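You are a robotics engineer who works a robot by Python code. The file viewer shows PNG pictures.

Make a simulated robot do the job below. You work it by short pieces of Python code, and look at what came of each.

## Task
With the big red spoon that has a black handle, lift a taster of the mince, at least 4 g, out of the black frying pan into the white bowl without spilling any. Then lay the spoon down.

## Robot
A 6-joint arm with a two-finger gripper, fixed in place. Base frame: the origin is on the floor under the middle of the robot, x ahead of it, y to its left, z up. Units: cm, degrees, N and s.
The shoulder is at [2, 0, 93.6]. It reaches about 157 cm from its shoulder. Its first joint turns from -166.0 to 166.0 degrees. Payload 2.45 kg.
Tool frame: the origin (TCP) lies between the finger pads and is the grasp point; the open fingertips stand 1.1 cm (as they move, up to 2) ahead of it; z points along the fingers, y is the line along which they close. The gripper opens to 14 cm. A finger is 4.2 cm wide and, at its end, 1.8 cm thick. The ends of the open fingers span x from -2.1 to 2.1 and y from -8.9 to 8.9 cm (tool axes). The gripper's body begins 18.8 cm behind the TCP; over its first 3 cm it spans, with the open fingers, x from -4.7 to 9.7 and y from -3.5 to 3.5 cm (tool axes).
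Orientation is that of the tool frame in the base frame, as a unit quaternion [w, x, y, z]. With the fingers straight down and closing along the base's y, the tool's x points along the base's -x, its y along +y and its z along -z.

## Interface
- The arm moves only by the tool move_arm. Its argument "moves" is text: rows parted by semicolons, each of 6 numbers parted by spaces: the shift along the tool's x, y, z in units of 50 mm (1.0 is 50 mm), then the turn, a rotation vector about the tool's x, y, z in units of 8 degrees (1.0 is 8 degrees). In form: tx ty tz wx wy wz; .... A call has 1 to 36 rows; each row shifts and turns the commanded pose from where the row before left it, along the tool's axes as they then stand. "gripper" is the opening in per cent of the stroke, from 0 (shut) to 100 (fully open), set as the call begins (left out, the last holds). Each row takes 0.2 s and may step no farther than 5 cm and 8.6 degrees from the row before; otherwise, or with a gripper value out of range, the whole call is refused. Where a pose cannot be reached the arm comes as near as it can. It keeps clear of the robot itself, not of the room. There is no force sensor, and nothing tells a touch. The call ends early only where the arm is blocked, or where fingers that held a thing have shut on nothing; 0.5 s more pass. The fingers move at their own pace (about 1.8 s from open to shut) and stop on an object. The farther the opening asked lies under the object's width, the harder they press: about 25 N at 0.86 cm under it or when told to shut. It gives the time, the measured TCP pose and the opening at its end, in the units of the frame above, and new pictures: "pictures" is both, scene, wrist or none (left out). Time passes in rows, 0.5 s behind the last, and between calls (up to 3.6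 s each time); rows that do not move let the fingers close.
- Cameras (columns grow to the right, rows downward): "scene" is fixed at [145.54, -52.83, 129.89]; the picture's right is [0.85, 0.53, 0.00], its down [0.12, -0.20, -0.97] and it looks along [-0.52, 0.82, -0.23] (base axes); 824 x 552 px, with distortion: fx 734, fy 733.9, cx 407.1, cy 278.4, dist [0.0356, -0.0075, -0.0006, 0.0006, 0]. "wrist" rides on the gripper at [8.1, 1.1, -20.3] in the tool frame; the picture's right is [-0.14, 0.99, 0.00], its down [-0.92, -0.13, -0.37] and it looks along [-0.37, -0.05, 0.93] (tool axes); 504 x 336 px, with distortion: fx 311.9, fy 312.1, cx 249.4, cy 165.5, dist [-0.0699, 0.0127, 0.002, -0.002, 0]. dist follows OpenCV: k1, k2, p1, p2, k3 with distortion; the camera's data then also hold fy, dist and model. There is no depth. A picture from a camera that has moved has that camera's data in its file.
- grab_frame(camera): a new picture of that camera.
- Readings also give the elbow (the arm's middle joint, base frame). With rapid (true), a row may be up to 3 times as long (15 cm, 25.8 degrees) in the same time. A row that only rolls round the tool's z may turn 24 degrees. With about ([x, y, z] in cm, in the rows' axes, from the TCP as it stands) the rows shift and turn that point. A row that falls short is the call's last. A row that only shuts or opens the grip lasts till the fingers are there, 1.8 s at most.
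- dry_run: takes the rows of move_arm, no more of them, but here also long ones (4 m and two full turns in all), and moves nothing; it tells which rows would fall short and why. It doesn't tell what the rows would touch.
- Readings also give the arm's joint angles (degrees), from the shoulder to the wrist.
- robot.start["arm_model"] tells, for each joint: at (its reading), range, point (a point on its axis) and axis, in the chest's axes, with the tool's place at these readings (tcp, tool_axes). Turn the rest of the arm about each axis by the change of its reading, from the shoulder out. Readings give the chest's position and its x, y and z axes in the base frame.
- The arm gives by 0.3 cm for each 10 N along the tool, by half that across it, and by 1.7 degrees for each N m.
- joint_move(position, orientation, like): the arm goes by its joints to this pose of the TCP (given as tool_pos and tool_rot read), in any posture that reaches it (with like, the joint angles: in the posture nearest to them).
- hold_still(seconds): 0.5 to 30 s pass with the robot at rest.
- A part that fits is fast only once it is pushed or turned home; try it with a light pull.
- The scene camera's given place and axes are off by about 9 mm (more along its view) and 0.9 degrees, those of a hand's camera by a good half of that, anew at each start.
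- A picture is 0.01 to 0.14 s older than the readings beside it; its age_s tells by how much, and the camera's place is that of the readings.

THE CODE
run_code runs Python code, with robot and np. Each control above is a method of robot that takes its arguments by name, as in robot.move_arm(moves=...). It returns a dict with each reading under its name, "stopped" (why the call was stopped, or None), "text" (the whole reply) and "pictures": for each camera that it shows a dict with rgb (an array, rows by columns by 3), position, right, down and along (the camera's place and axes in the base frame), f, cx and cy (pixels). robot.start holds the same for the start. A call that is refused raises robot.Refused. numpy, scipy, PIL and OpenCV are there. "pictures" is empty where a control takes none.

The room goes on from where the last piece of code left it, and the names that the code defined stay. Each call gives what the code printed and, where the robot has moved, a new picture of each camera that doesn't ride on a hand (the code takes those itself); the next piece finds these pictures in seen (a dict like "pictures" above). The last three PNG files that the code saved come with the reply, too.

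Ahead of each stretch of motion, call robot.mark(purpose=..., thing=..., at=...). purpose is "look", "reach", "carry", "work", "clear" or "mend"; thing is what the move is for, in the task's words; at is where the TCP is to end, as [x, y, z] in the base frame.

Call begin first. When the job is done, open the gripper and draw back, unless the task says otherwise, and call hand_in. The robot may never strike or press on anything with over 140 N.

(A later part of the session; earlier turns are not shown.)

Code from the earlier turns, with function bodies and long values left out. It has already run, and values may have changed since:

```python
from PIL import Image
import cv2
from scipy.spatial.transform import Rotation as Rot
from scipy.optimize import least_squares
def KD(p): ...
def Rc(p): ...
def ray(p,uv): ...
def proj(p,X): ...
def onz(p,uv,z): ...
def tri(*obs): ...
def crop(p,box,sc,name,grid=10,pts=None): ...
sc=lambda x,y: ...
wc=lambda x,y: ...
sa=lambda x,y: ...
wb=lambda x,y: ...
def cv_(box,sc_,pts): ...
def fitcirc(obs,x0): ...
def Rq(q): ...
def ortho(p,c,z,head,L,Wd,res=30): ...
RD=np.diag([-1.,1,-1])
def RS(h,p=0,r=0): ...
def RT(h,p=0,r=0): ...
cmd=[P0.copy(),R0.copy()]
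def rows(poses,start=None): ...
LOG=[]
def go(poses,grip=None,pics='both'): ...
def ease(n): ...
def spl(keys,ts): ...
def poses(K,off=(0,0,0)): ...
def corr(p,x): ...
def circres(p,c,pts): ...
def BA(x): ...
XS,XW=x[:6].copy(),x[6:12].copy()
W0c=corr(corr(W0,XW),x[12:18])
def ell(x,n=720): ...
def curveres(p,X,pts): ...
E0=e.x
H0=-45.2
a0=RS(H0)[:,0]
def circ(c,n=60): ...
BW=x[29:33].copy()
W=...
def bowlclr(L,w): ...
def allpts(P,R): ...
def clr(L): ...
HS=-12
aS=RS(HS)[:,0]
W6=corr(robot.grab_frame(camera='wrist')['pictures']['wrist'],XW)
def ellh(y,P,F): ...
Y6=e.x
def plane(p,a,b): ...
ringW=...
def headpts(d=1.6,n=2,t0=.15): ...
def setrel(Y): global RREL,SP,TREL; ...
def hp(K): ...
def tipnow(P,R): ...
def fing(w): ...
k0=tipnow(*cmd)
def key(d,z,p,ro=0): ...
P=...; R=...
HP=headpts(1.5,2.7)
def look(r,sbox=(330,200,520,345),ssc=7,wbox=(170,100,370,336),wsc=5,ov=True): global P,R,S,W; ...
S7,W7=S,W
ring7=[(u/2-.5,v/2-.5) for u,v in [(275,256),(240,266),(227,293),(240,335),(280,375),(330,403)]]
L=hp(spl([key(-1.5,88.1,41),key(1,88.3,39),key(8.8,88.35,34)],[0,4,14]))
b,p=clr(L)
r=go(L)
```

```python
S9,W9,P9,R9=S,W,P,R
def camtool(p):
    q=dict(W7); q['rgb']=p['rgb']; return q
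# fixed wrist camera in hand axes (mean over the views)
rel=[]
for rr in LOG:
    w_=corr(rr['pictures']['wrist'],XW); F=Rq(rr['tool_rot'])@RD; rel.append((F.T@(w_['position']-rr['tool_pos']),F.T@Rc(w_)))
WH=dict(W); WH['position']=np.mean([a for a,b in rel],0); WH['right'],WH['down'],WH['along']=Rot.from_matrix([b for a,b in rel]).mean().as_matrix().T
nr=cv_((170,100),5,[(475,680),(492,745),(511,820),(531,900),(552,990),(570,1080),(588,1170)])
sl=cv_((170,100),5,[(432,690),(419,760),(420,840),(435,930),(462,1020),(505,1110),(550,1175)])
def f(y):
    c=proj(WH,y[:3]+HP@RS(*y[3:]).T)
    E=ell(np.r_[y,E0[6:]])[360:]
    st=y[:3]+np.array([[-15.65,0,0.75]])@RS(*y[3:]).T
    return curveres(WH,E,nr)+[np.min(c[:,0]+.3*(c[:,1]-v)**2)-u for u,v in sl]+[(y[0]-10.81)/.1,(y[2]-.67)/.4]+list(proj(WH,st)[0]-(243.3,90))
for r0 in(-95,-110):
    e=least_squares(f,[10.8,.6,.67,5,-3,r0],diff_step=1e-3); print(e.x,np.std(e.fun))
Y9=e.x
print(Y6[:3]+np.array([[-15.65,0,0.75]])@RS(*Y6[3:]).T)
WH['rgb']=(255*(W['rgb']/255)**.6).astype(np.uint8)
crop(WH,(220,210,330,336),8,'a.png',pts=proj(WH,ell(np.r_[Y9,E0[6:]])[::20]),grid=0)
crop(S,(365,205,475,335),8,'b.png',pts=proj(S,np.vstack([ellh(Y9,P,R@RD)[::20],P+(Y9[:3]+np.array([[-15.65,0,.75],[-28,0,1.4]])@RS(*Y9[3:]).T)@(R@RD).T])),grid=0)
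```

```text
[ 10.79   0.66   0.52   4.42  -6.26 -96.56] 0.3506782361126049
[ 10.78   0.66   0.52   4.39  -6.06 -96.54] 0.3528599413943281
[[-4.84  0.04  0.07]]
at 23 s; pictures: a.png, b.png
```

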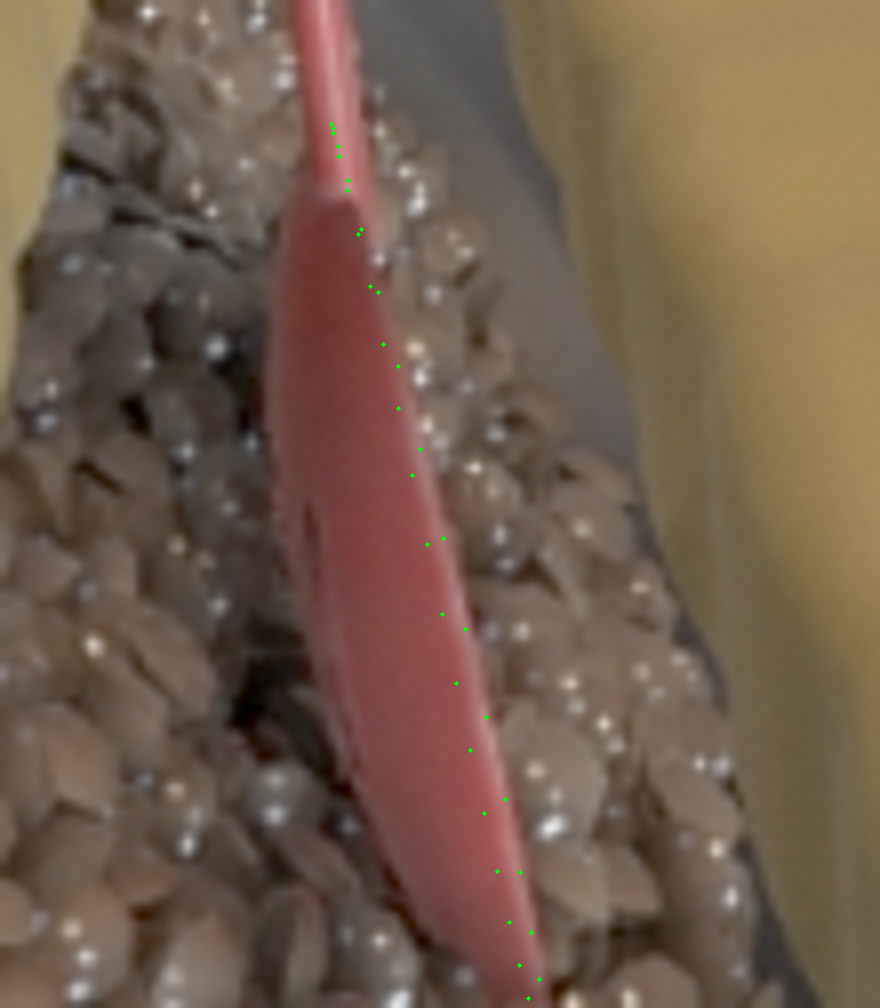

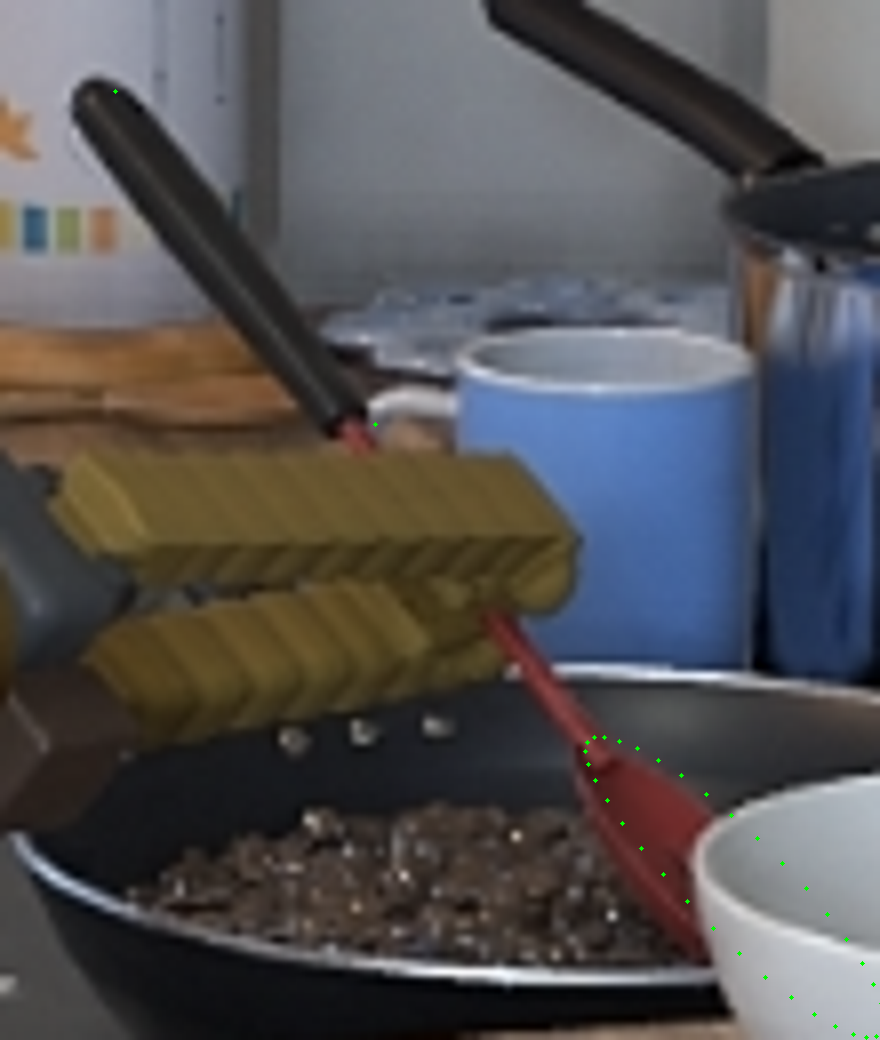

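```python
rS9=cv_((365,205),8,[(630,761),(670,785),(708,815),(590,775),(620,828),(655,875),(692,915)])
F9=R9@RD
def f2(y):
    c=proj(WH,y[:3]+HP@RS(*y[3:]).T)
    E=ell(np.r_[y,E0[6:]])
    st=y[:3]+np.array([[-15.65,0,0.6]])@RS(*y[3:]).T
    return curveres(WH,E[360:],nr)+[np.min(c[:,0]+.3*(c[:,1]-v)**2)-u for u,v in sl]+[(y[0]-10.81)/.1]+list(proj(WH,st)[0]-(243.3,90))+curveres(S9,P9+E@F9.T,rS9)+list(proj(S9,P9+st@F9.T)[0]-cv_((365,205),8,[(350,428)])[0])
e=least_squares(f2,[10.8,.6,.67,5,-3,-102],diff_step=1e-3); print(e.x,np.std(e.fun)); Y9=e.x
setrel(Y9); k0=tipnow(*cmd); print(k0)
def bodypts():
    B=[[xx,yy,zz] for xx in(-4.7,0,4.7,9.7) for yy in(-3.7,0,3.7) for zz in(-18.8,-20.5,-22.5)]
    B+=[[3.6*np.cos(t),3.6*np.sin(t),zz] for t in np.linspace(0,6.28,13) for zz in(-24,-27)]
    B+=[[5.1*np.cos(t)*np.cos(f_),5.1*np.sin(t)*np.cos(f_),-32+5.1*np.sin(f_)] for t in np.linspace(0,6.28,17) for f_ in np.linspace(-1.5,1.5,9)]
    return np.array(B)
def counterclr(L,w=.3):
    out=[]
    for P_,R_ in L:
        X=P_+np.vstack([bodypts(),fing(w)])@R_.T; d=X-[75.7,42.5,91.9]; u=d@a0; v=d@RS(H0)[:,1]
        out.append(np.sqrt(np.maximum(-u,0)**2+np.maximum(-v,0)**2+np.maximum(d[:,2],0)**2).min())
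    print('counter',np.round(out,1)); return min(out)
def key2(d,z,h,p,ro): return [*(k0[:2]+(d-8.8)*aS[:2]),z,h,p,ro]
h_=k0[3]
K=spl([k0,key2(10.2,88.9,h_,30,-16),key2(11.2,90.2,h_,23,-13),key2(11.5,92.6,h_,14,-11),key2(10,97,h_,3,-6),key2(7.5,102,h_,-4,0)],[0,4,8,12,17,23])
L=hp(K); clr(L); counterclr(L); print(np.array([p_[2] for p_,_ in L]))
```

```text
[ 10.74   0.65   0.73   3.82  -2.98 -97.25] 0.5713333509478675
[ 86.88  63.59  88.62 -12.3   34.01 -18.86]
bowl [14.2 13.9 13.6 13.3 13.1 12.8 12.5 12.2 12.  11.7 11.5 11.3 11.2 11.2 11.3 11.5 11.6 11.9 12.3 12.8 13.3 13.7 13.9] 
pan rim [2.5 2.2 1.8 1.5 1.2 0.9 0.7 0.5 0.4 0.4 0.4 0.4 0.4 0.5 0.6 0.8 1.  1.3 1.7 2.1 2.5 2.8 2.9]
counter [3.4 3.1 2.7 2.3 2.1 1.9 1.8 1.7 1.7 1.7 1.8 1.9 2.  2.3 2.7 3.  3.4 3.8 4.3 4.8 5.3 5.6 5.7]
[ 97.58  97.42  97.21  97.    96.84  96.73  96.65  96.58  96.52  96.5   96.54  96.62  96.77  96.99  97.27  97.61  98.02  98.55  99.2   99.88 100.49
 100.92 101.09]
at 23 s; pictures: none, as the robot has not moved
```

```python
K=spl([k0,key2(10.2,88.9,h_,32.5,-16),key2(11.2,90.2,h_,26.5,-13),key2(11.4,92.6,h_,17,-12),key2(10,97,h_,5,-7),key2(7.5,102.5,h_,-4,0)],[0,4,7,10,15,21])
L=hp(K); b,p=clr(L); c_=counterclr(L); assert p>1.1 and c_>2
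robot.mark(purpose='work',thing='mince in the black frying pan',at=L[-1][0].round(1).tolist())
r=go(L); Y6=Y9; look(r,sbox=(400,220,510,330),ssc=10,ov=False)
```

```text
bowl [14.2 13.9 13.5 13.2 12.9 12.5 12.2 11.9 11.6 11.3 11.2 11.2 11.3 11.5 11.6 11.9 12.3 12.8 13.4 13.8 14. ] 
pan rim [2.5 2.4 2.2 2.  1.8 1.5 1.4 1.3 1.3 1.3 1.4 1.4 1.4 1.5 1.7 2.  2.3 2.7 3.1 3.3 3.4]
counter [3.5 3.2 2.8 2.5 2.3 2.  2.  2.1 2.2 2.4 2.6 2.9 3.1 3.5 3.8 4.2 4.6 5.1 5.6 5.9 6. ]
Traceback (most recent call last):
  File "code27", line 3, in <module>
    L=hp(K); b,p=clr(L); c_=counterclr(L); assert p>1.1 and c_>2
                                                  ^^^^^^^^^^^^^^
AssertionError
at 23 s; pictures: none, as the robot has not moved
```

```python
robot.mark(purpose='work',thing='mince in the black frying pan',at=L[-1][0].round(1).tolist())
r=go(L); Y6=Y9; look(r,sbox=(400,220,510,330),ssc=10,ov=False)
```

```text
time: 27.8
tool_pos: [70.08, 67.41, 101.48]
tool_rot: [0.061, 0.045, 0.659, 0.748]
grip_width: 0.23
joint angles: [-29.6, 37.7, 0.0, 119.0, 128.2, 82.6, -72.4]
elbow: [42.55, 23.18, 146.15]
joints allow a turn about the tool's z of: [240.0, -100.0]
chest position: [-0.05, 0.01, 93.58]
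chest axes: [[1.0, 0.0, -0.0001], [0.0, 1.0, -0.0001], [0.0001, 0.0001, 1.0]]
stopped None err [-0.02  0.01 -0.11] [ 0.25 -0.21  0.21]
tip [ 85.6   63.92 102.43 -12.11  -4.16   0.29]
at 28 s; pictures: scene, a.png, b.png, c.png
```

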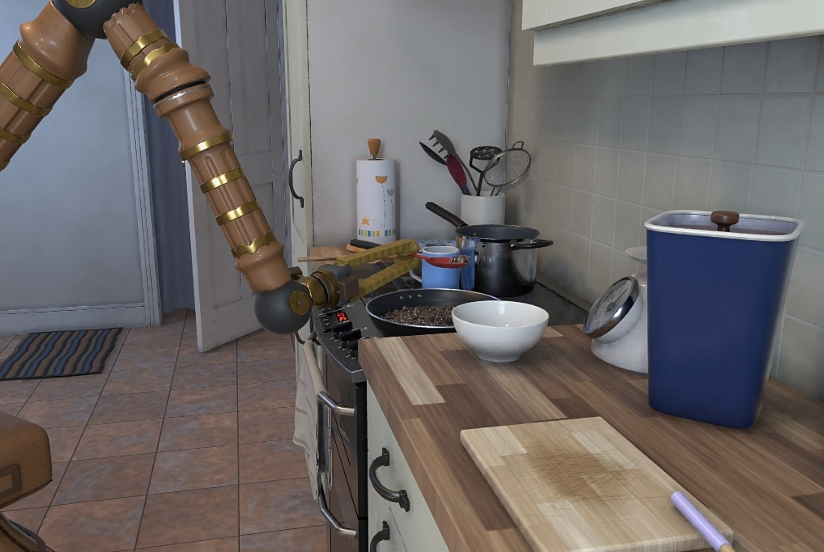

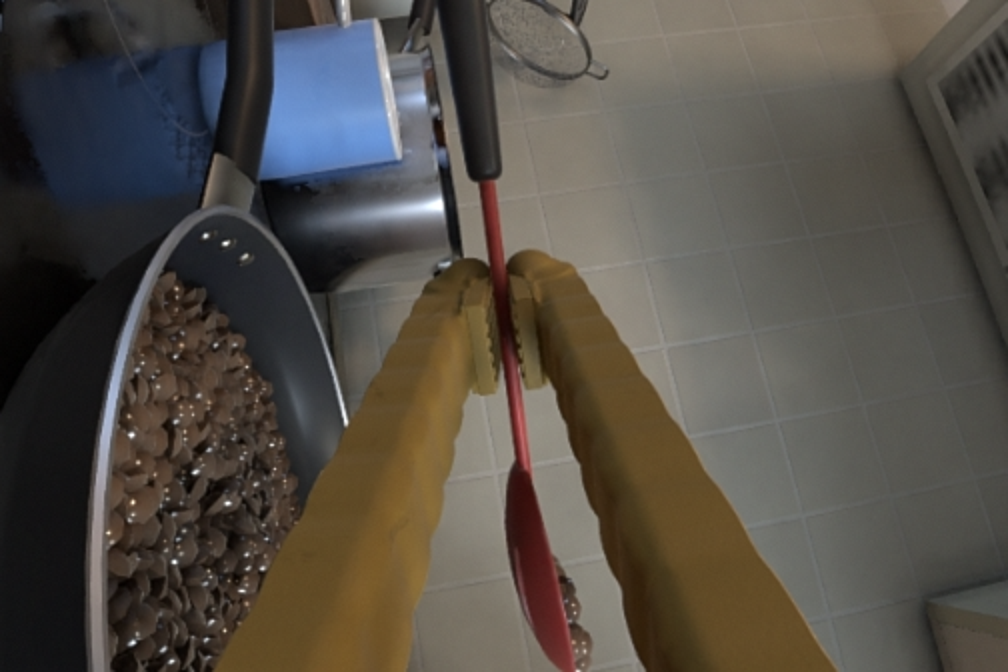

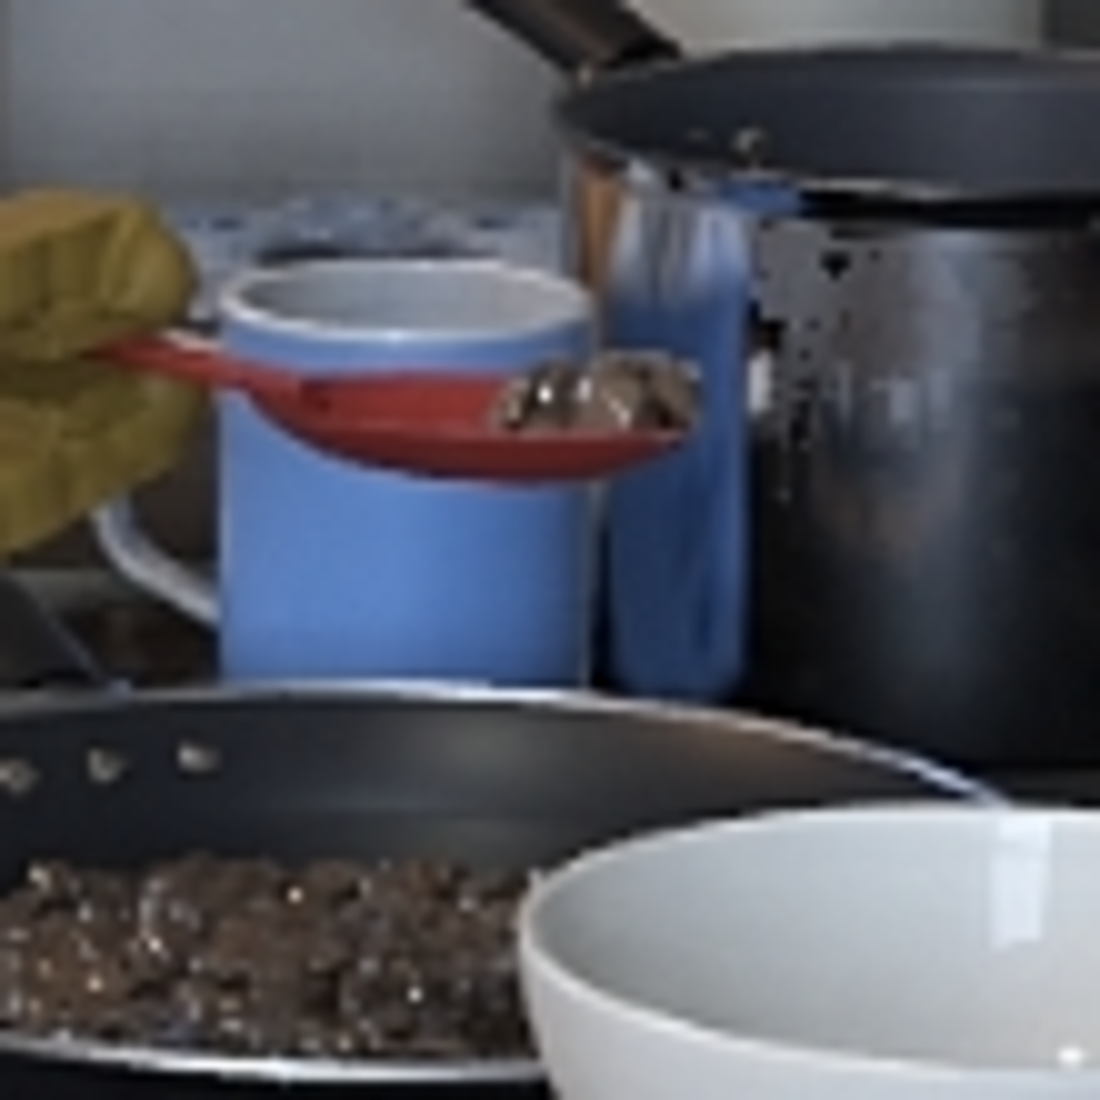

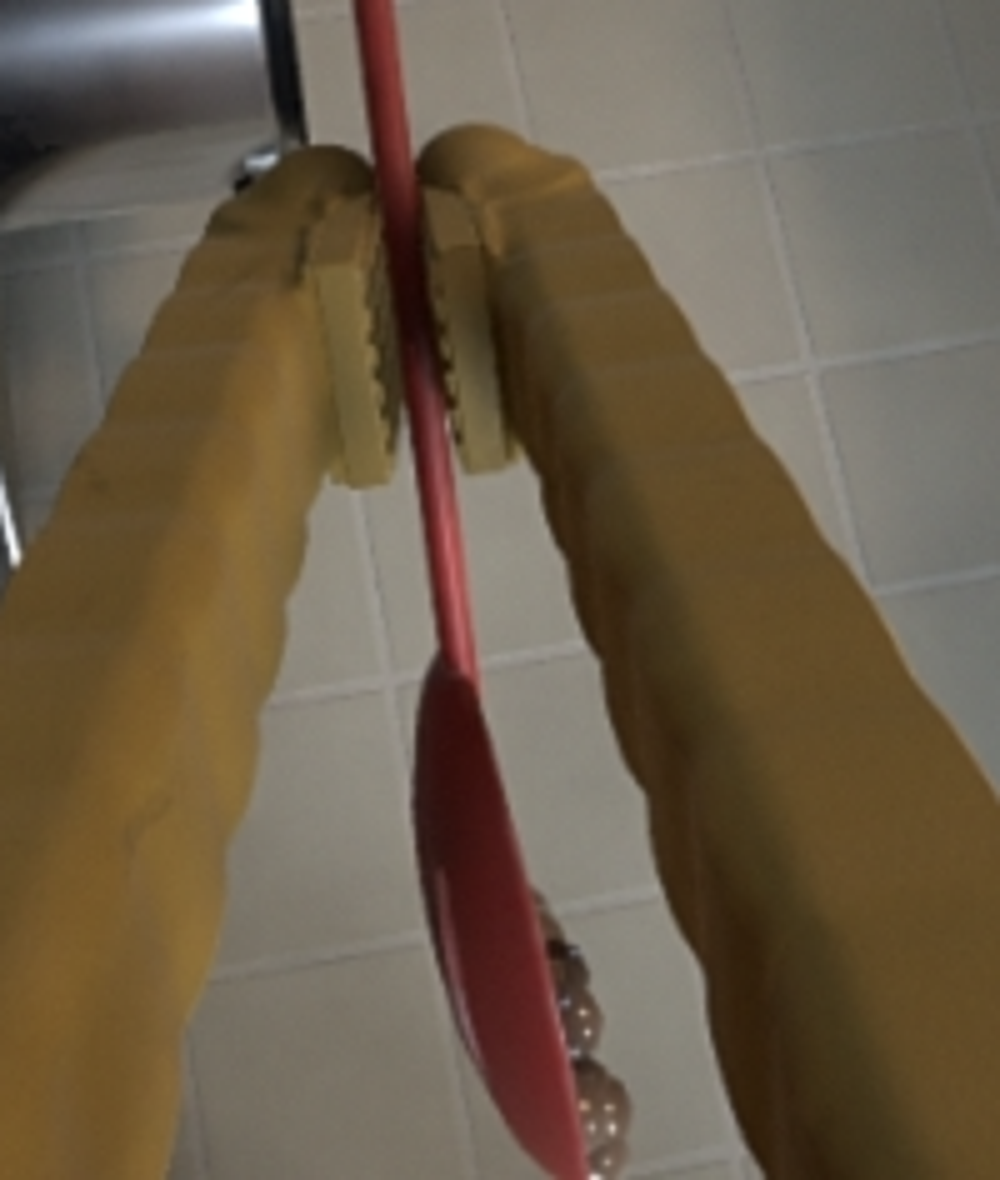

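```python
S10,W10=S,W
Y10=Y9.copy(); Y10[5]=-100.5; Y10[1]=.55; Y10[3]=3.4; Y6=Y10; setrel(Y10); k0=tipnow(*cmd); print(k0)
K=spl([k0,[86,63,107,h_,-14,1],[99.3,48.3,106.5,h_,-12,1],[100.3,47.3,104,h_,-3,0]],[0,7,21,26])
L=hp(K); b,p=clr(L); c_=counterclr(L); assert b>1.5 and p>2 and c_>2
robot.mark(purpose='carry',thing='taster of mince to the white bowl',at=L[-1][0].round(1).tolist())
r=go(L); look(r,sbox=(420,230,570,370),ssc=8,ov=False)
```

```text
[ 85.62  63.87 102.37 -12.24  -3.58  -3.27]
bowl [14.  14.2 14.4 14.6 14.9 15.  15.  14.6 13.9 12.9 11.7 10.5  9.2  8.1  7.1  6.3  5.8  5.4  5.2  5.1  5.   4.8  4.5  4.2  3.9  3.7] 
pan rim [3.5 3.7 3.9 4.1 4.3 4.4 4.4 4.4 4.5 4.6 4.7 4.8 5.1 5.3 5.6 5.9 6.2 6.6 6.8 7.1 7.2 7.3 7.5 7.6 7.7 7.7]
counter [5.9 5.9 5.8 5.7 5.6 5.5 5.5 5.3 5.  4.8 4.8 4.8 4.5 4.1 4.1 4.1 4.1 4.2 4.2 4.2 4.2 4.2 4.3 4.3 4.3 4.2]
time: 33.5
tool_pos: [84.72, 50.79, 103.24]
tool_rot: [0.061, 0.047, 0.64, 0.765]
grip_width: 0.23
joint angles: [-14.2, 40.9, 0.0, 110.0, 115.0, 88.2, -63.7]
elbow: [49.84, 11.99, 143.63]
joints allow a turn about the tool's z of: [230.0, -100.0]
chest position: [-0.05, 0.01, 93.58]
chest axes: [[1.0, 0.0, -0.0001], [0.0, 1.0, -0.0001], [0.0001, 0.0001, 1.0]]
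stopped None err [-0.06 -0.04 -0.15] [-0.14 -0.14 -0.07]
tip [100.24  47.24 103.89 -12.36  -3.17  -0.11]
at 34 s; pictures: scene, a.png, b.png, c.png
```

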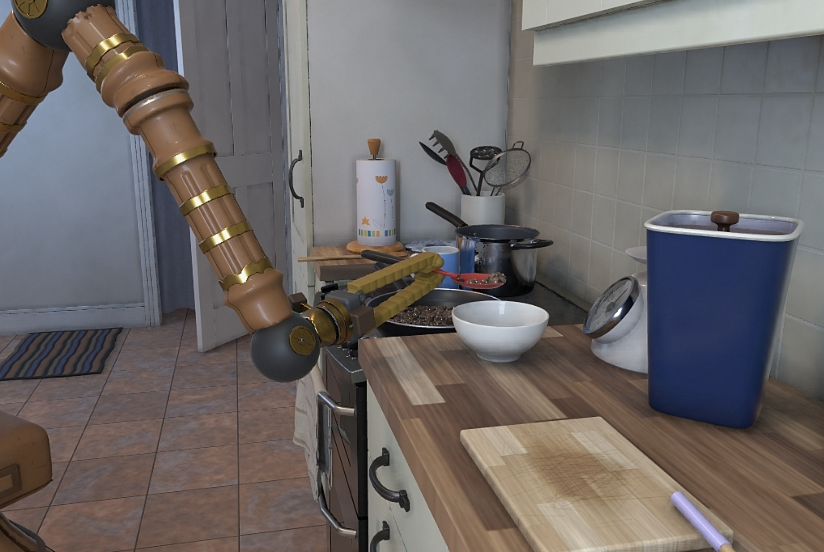

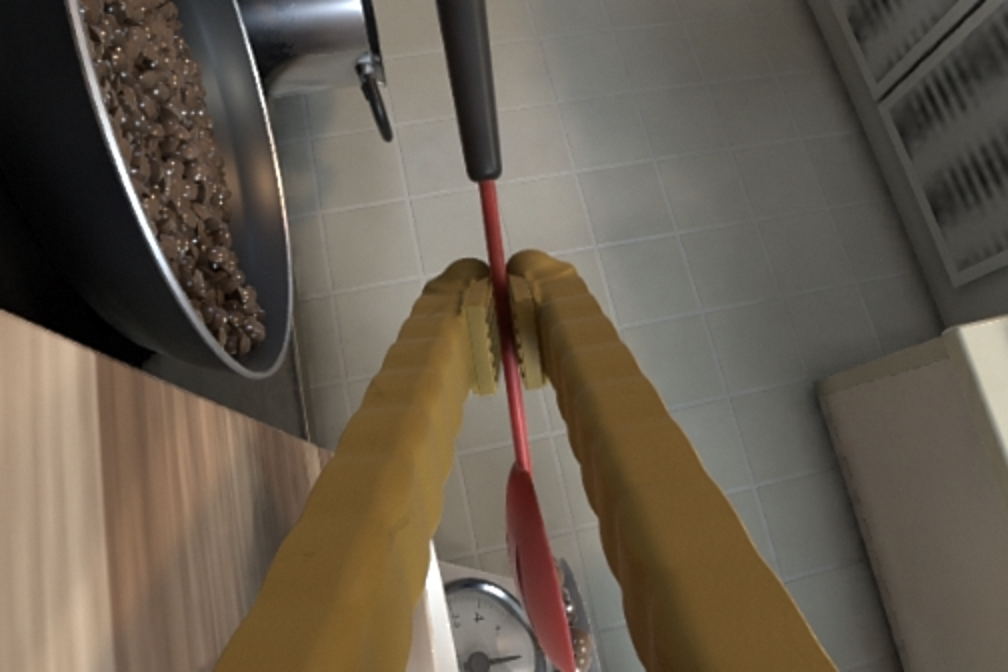

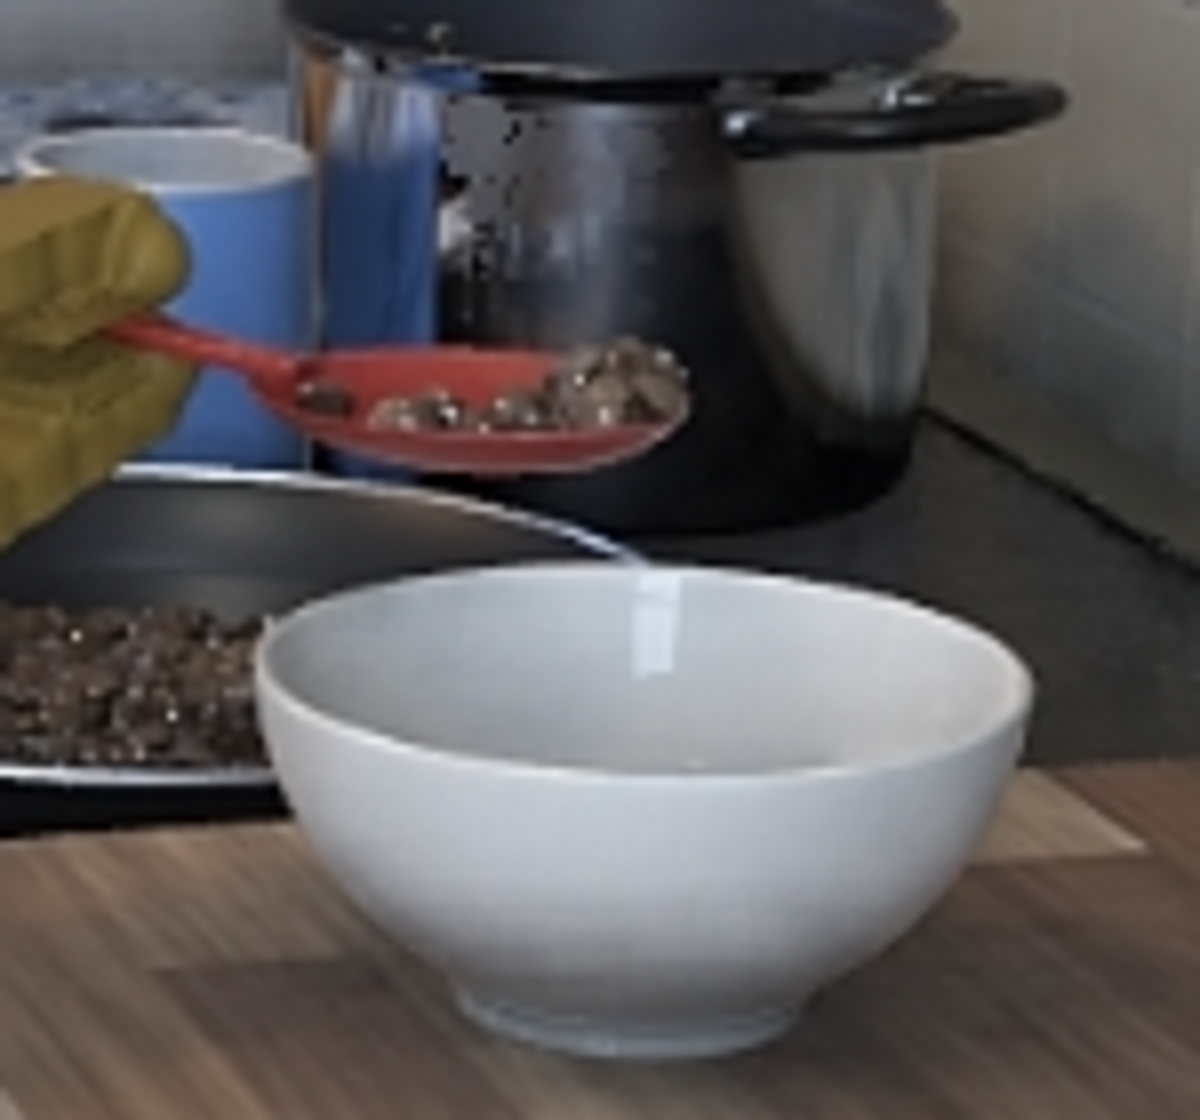

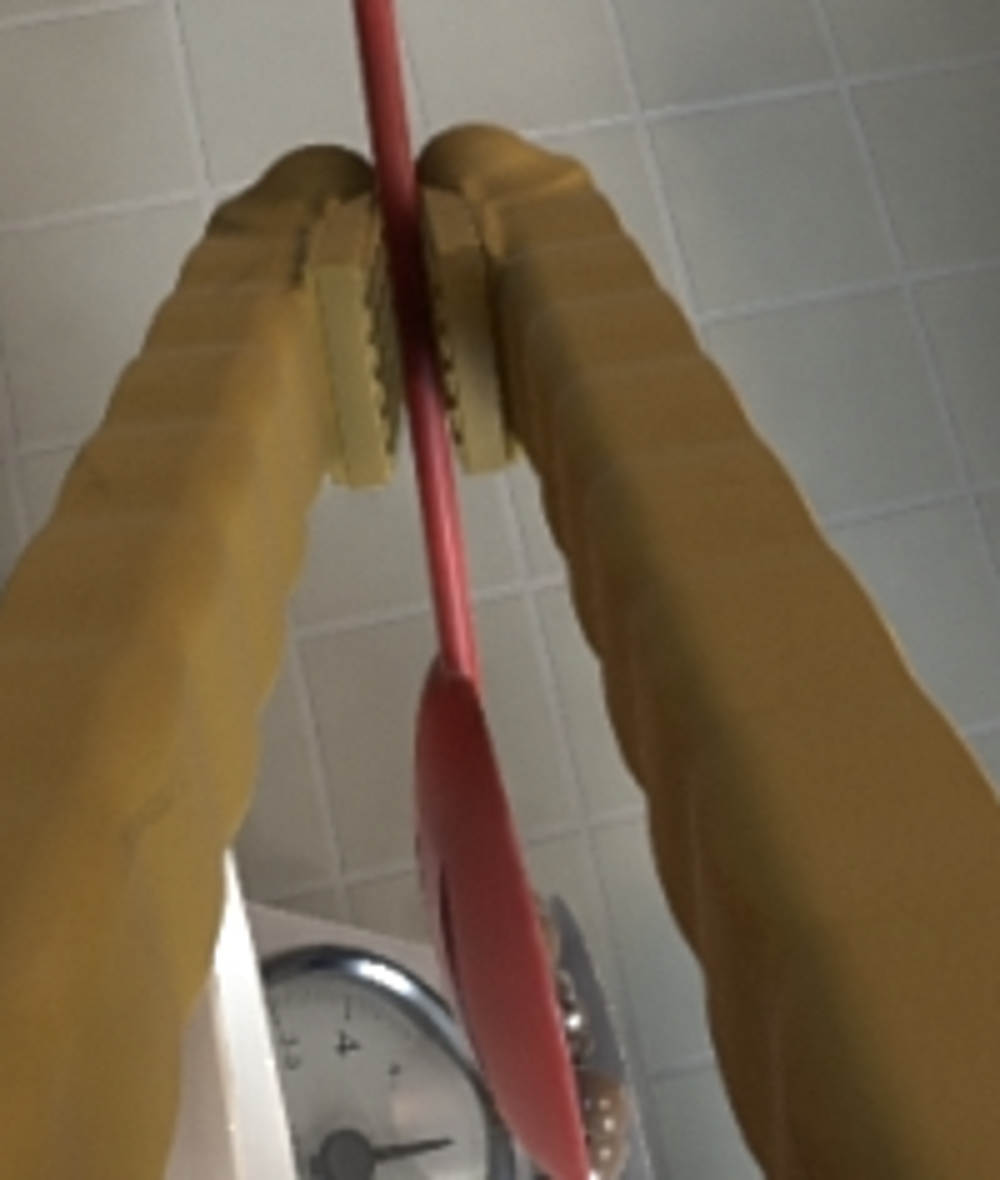

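```python
k0=tipnow(*cmd)
def kb(d,z,p,ro,s=0): return [*(BW[:2]+d*aS[:2]+s*RS(HS)[:2,1]),z,h_,p,ro]
K=spl([k0,kb(2.3,98.3,24,-6),kb(2.3,96.3,44,-28),kb(2.6,96.6,44,-85,-.3)],[0,7,14,24])
L=hp(K); b,p=clr(L); c_=counterclr(L); print('ball',np.array([p_-32*R_[:,2] for p_,R_ in L])[3::4])
d=robot.dry_run(moves=rows(L))['text']; print(d)
assert b>1.2 and c_>2 and 'every row' in d
robot.mark(purpose='work',thing='taster of mince into the white bowl',at=L[-1][0].round(1).tolist())
r=go(L); look(r,sbox=(420,230,570,370),ssc=7,wbox=(190,200,350,336),wsc=8,ov=False)
```

```text
bowl [3.6 3.4 3.1 2.8 2.6 2.6 2.7 2.8 3.  3.2 3.3 3.3 3.3 3.2 3.1 3.  2.9 2.9 2.9 2.9 2.9 2.9 2.9 3. ] 
pan rim [ 7.8  8.   8.4  8.6  8.9  9.2  9.5 10.  10.5 11.  11.5 11.9 12.2 12.4 12.3 12.1 12.1 12.  12.  12.1 12.2 12.4 12.5 12.5]
counter [ 4.2  4.2  4.3  4.5  4.8  5.3  5.9  6.7  7.7  8.8 10.  11.1 11.8 11.8 11.8 11.8 11.8 11.9 12.1 12.2 12.4 12.5 12.7 12.7]
ball [[ 80.04  19.55  99.22]
 [ 82.07  18.87 103.28]
 [ 88.23  17.99 110.09]
 [ 96.28  19.76 117.28]
 [106.8   28.83 125.92]
 [111.05  36.24 128.57]]
every row is in reach
time: 38.7
tool_pos: [90.88, 49.5, 107.41]
tool_rot: [-0.383, 0.171, 0.894, 0.157]
grip_width: 0.23
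joint angles: [-18.4, 54.3, 0.0, 42.8, 39.8, 112.6, 45.8]
elbow: [58.48, 18.97, 130.59]
joints allow a turn about the tool's z of: [120.0, -210.0]
chest position: [-0.04, 0.01, 93.58]
chest axes: [[1.0, 0.0, -0.0002], [0.0, 1.0, -0.0001], [0.0002, 0.0001, 1.0]]
stopped None err [ 0.08  0.1  -0.16] [ 0.02 -0.11 -0.04]
tip [102.13  46.8   96.46 -12.3   43.89 -84.94]
at 39 s; pictures: scene, a.png, b.png, c.png
```

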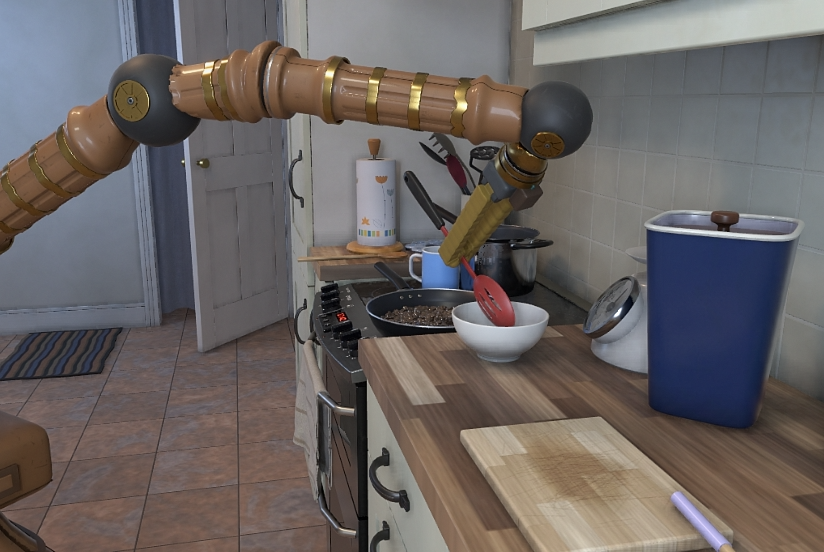

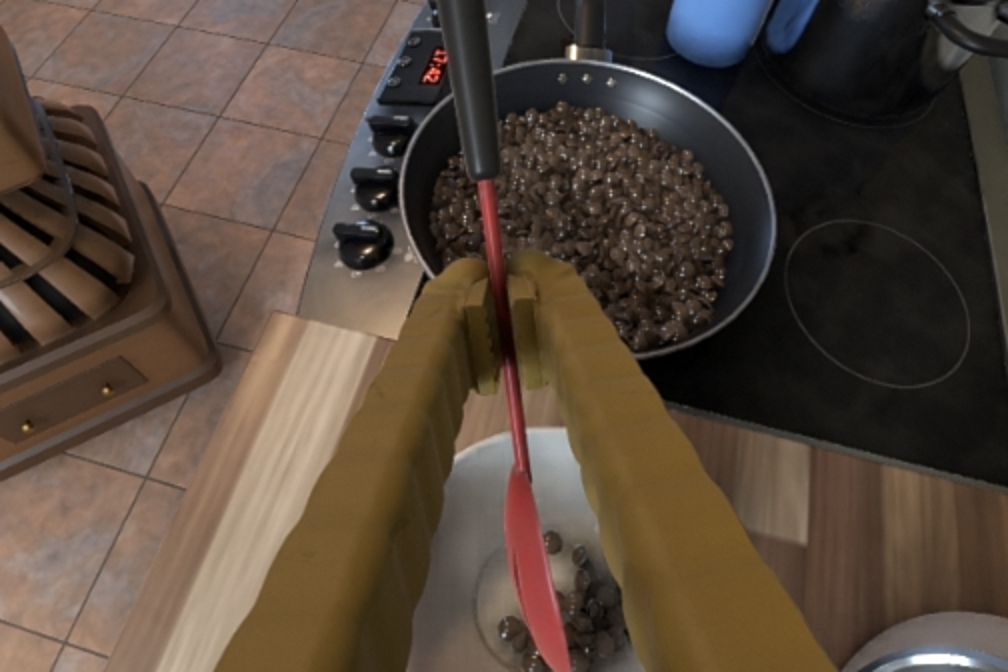

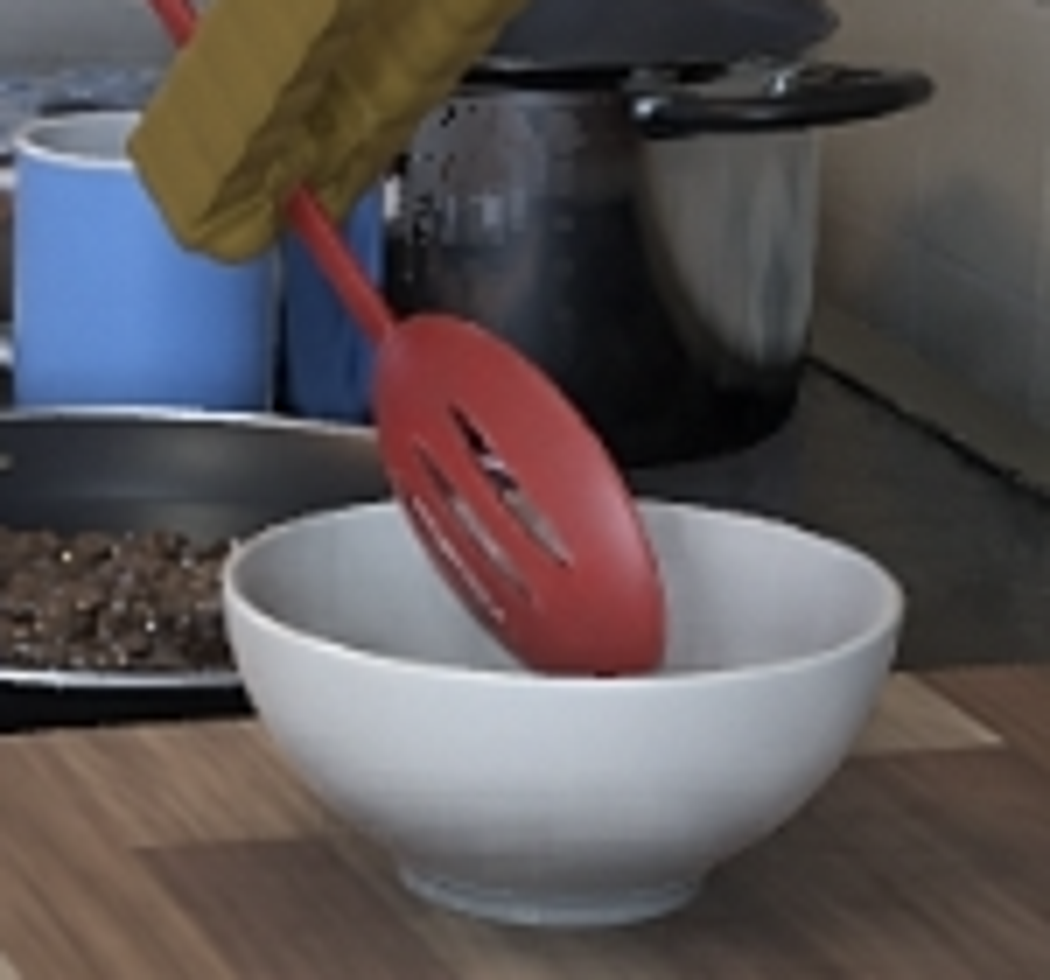

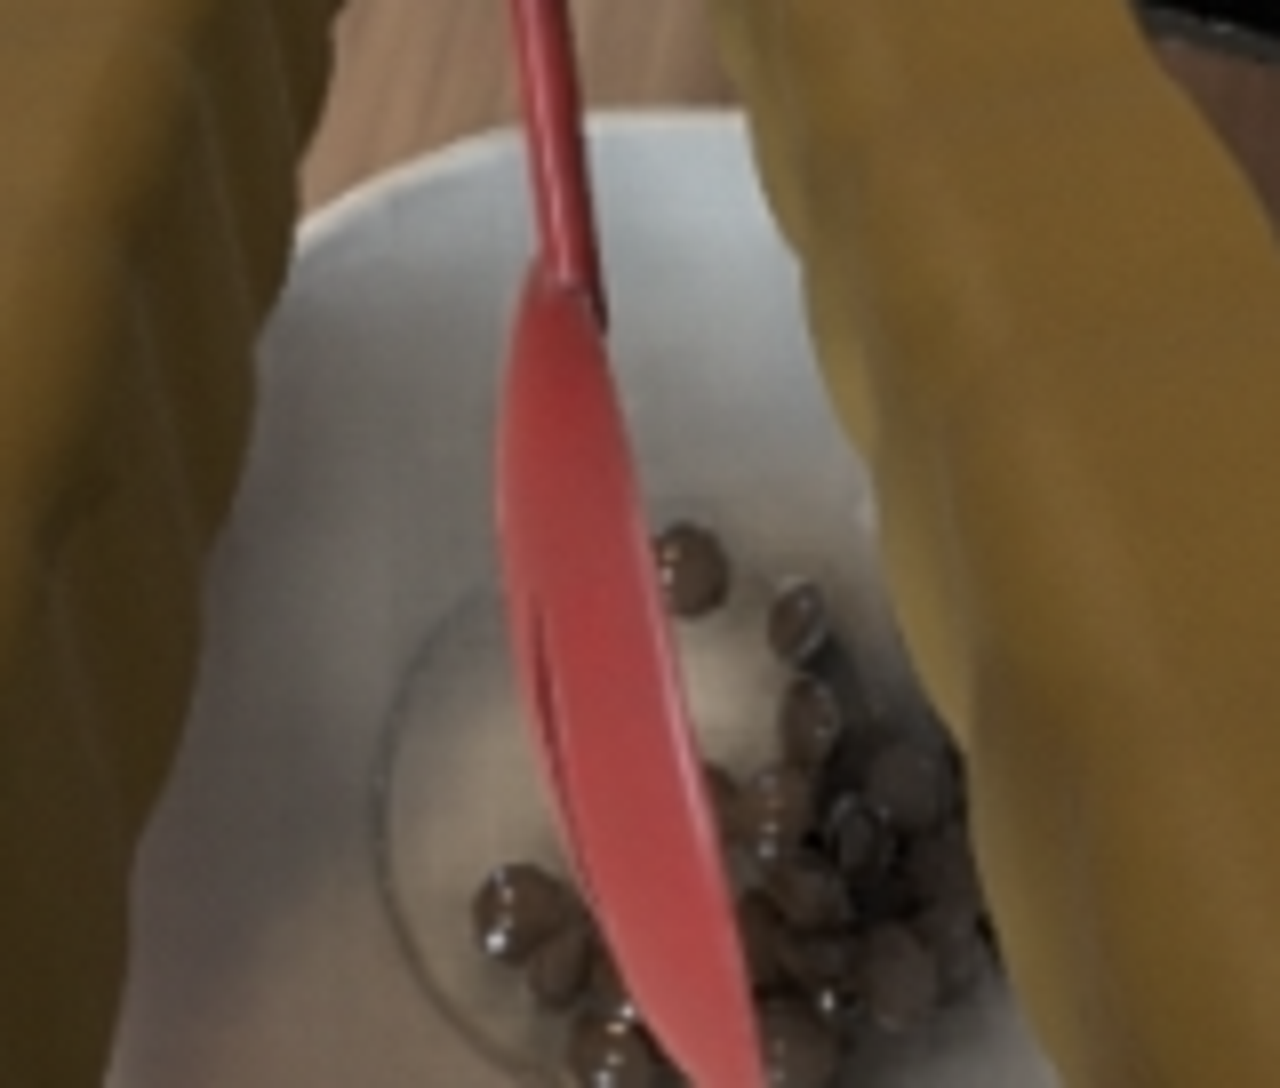

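```python
S12,W12=S,W
mask=np.zeros((336,504),np.uint8)
for poly in ([(215,672),(310,490),(430,280),(465,255),(492,262),(498,397),(467,397),(410,672)],[(505,255),(530,248),(575,262),(700,460),(840,672),(640,672),(552,390),(520,392)],[(433,0),(490,0),(503,178),(532,475),(578,672),(550,672),(505,540),(508,470),(478,182),(465,175)]):
    cv2.fillPoly(mask,[(np.array(poly)/2).astype(np.int32)],1)
pile=np.array([[BW[0]+i,BW[1]+j,93.2] for i in np.arange(-4,5.1,.5) for j in np.arange(-4,5.1,.5) if np.hypot(i-.5,j-.7)<4])
def vis(k):
    F=RS(*k[3:]); c=np.round(proj(WH,(pile-k[:3])@F)).astype(int)
    ok=(c[:,0]>=0)&(c[:,0]<504)&(c[:,1]>=0)&(c[:,1]<336); ok[ok]=mask[c[ok,1],c[ok,0]]==0
    C=k[:3]+F@WH['position']; X=pile+(C-pile)*((BW[2]-93.2)/(C[2]-93.2)); ok&=np.hypot(*(X[:,:2]-BW[:2]).T)<7.1
    return ok.mean().round(2)
kh=np.r_[cmd[0],Rot.from_matrix(cmd[1]@RD).as_euler('ZYX',degrees=True)]; print(kh)
for k in ([91,49,109,-12,14,17],[93,46,110,-22,10,18],[95,42,110,-30,5,20],[96,39,109,-36,2,20],[97,37,108,-40,0,22],[97,37,108,-40,0,30],[98,35,106,-43,0,25],[98,40,110,-38,0,22]): print(k,vis(np.array(k,float)))
```

```text
[ 90.8   49.4  107.57 -15.99  47.72  12.76]
[91, 49, 109, -12, 14, 17] 0.47
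[93, 46, 110, -22, 10, 18] 0.05
[95, 42, 110, -30, 5, 20] 0.42
[96, 39, 109, -36, 2, 20] 0.98
[97, 37, 108, -40, 0, 22] 1.0
[97, 37, 108, -40, 0, 30] 0.69
[98, 35, 106, -43, 0, 25] 1.0
[98, 40, 110, -38, 0, 22] 0.67
at 39 s; pictures: none, as the robot has not moved
```

```python
K=spl([kh,[90.5,48.5,110,-18,22,14],[96.3,38.4,108.7,-37,2,20]],[0,6,13])
L=poses(K); b,p=clr(L); assert b>1.5
robot.mark(purpose='carry',thing='big red spoon with the black handle',at=L[-1][0].round(1).tolist())
r=go(L); look(r,sbox=(380,200,570,400),ssc=5,ov=False)
W13=dict(W); W13['rgb']=np.clip(255*(np.mean([robot.grab_frame(camera='wrist')['pictures']['wrist']['rgb'] for _ in range(6)],0)/255)**.6,0,255).astype(np.uint8)
Image.fromarray(ortho(W13,BW[:2]+[.5,.7],93.1,0,(-6,6),6,90)).save('c.png')
```

```text
bowl [3.2 3.6 3.6 3.9 4.8 5.6 5.8 6.  6.4 7.4 8.4 8.6 8.6] 
pan rim [12.8 13.6 14.8 16.1 17.2 17.6 17.8 17.8 17.3 16.4 15.5 14.8 14.7]
time: 41.7
tool_pos: [96.29, 38.52, 108.63]
tool_rot: [0.039, 0.315, 0.933, 0.172]
grip_width: 0.16
joint angles: [-18.2, 30.2, 0.0, 78.3, 15.6, 56.7, 48.7]
elbow: [39.57, 12.29, 151.83]
joints allow a turn about the tool's z of: [120.0, -220.0]
chest position: [-0.05, 0.01, 93.58]
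chest axes: [[1.0, 0.0, -0.0001], [0.0, 1.0, -0.0001], [0.0001, 0.0001, 1.0]]
stopped None err [-0.01  0.12 -0.07] [ 0.19 -0.1   0.04]
tip [109.22  29.23 109.27 -34.79  -1.93 -80.2 ]
at 42 s; pictures: scene, a.png, b.png, c.png
```

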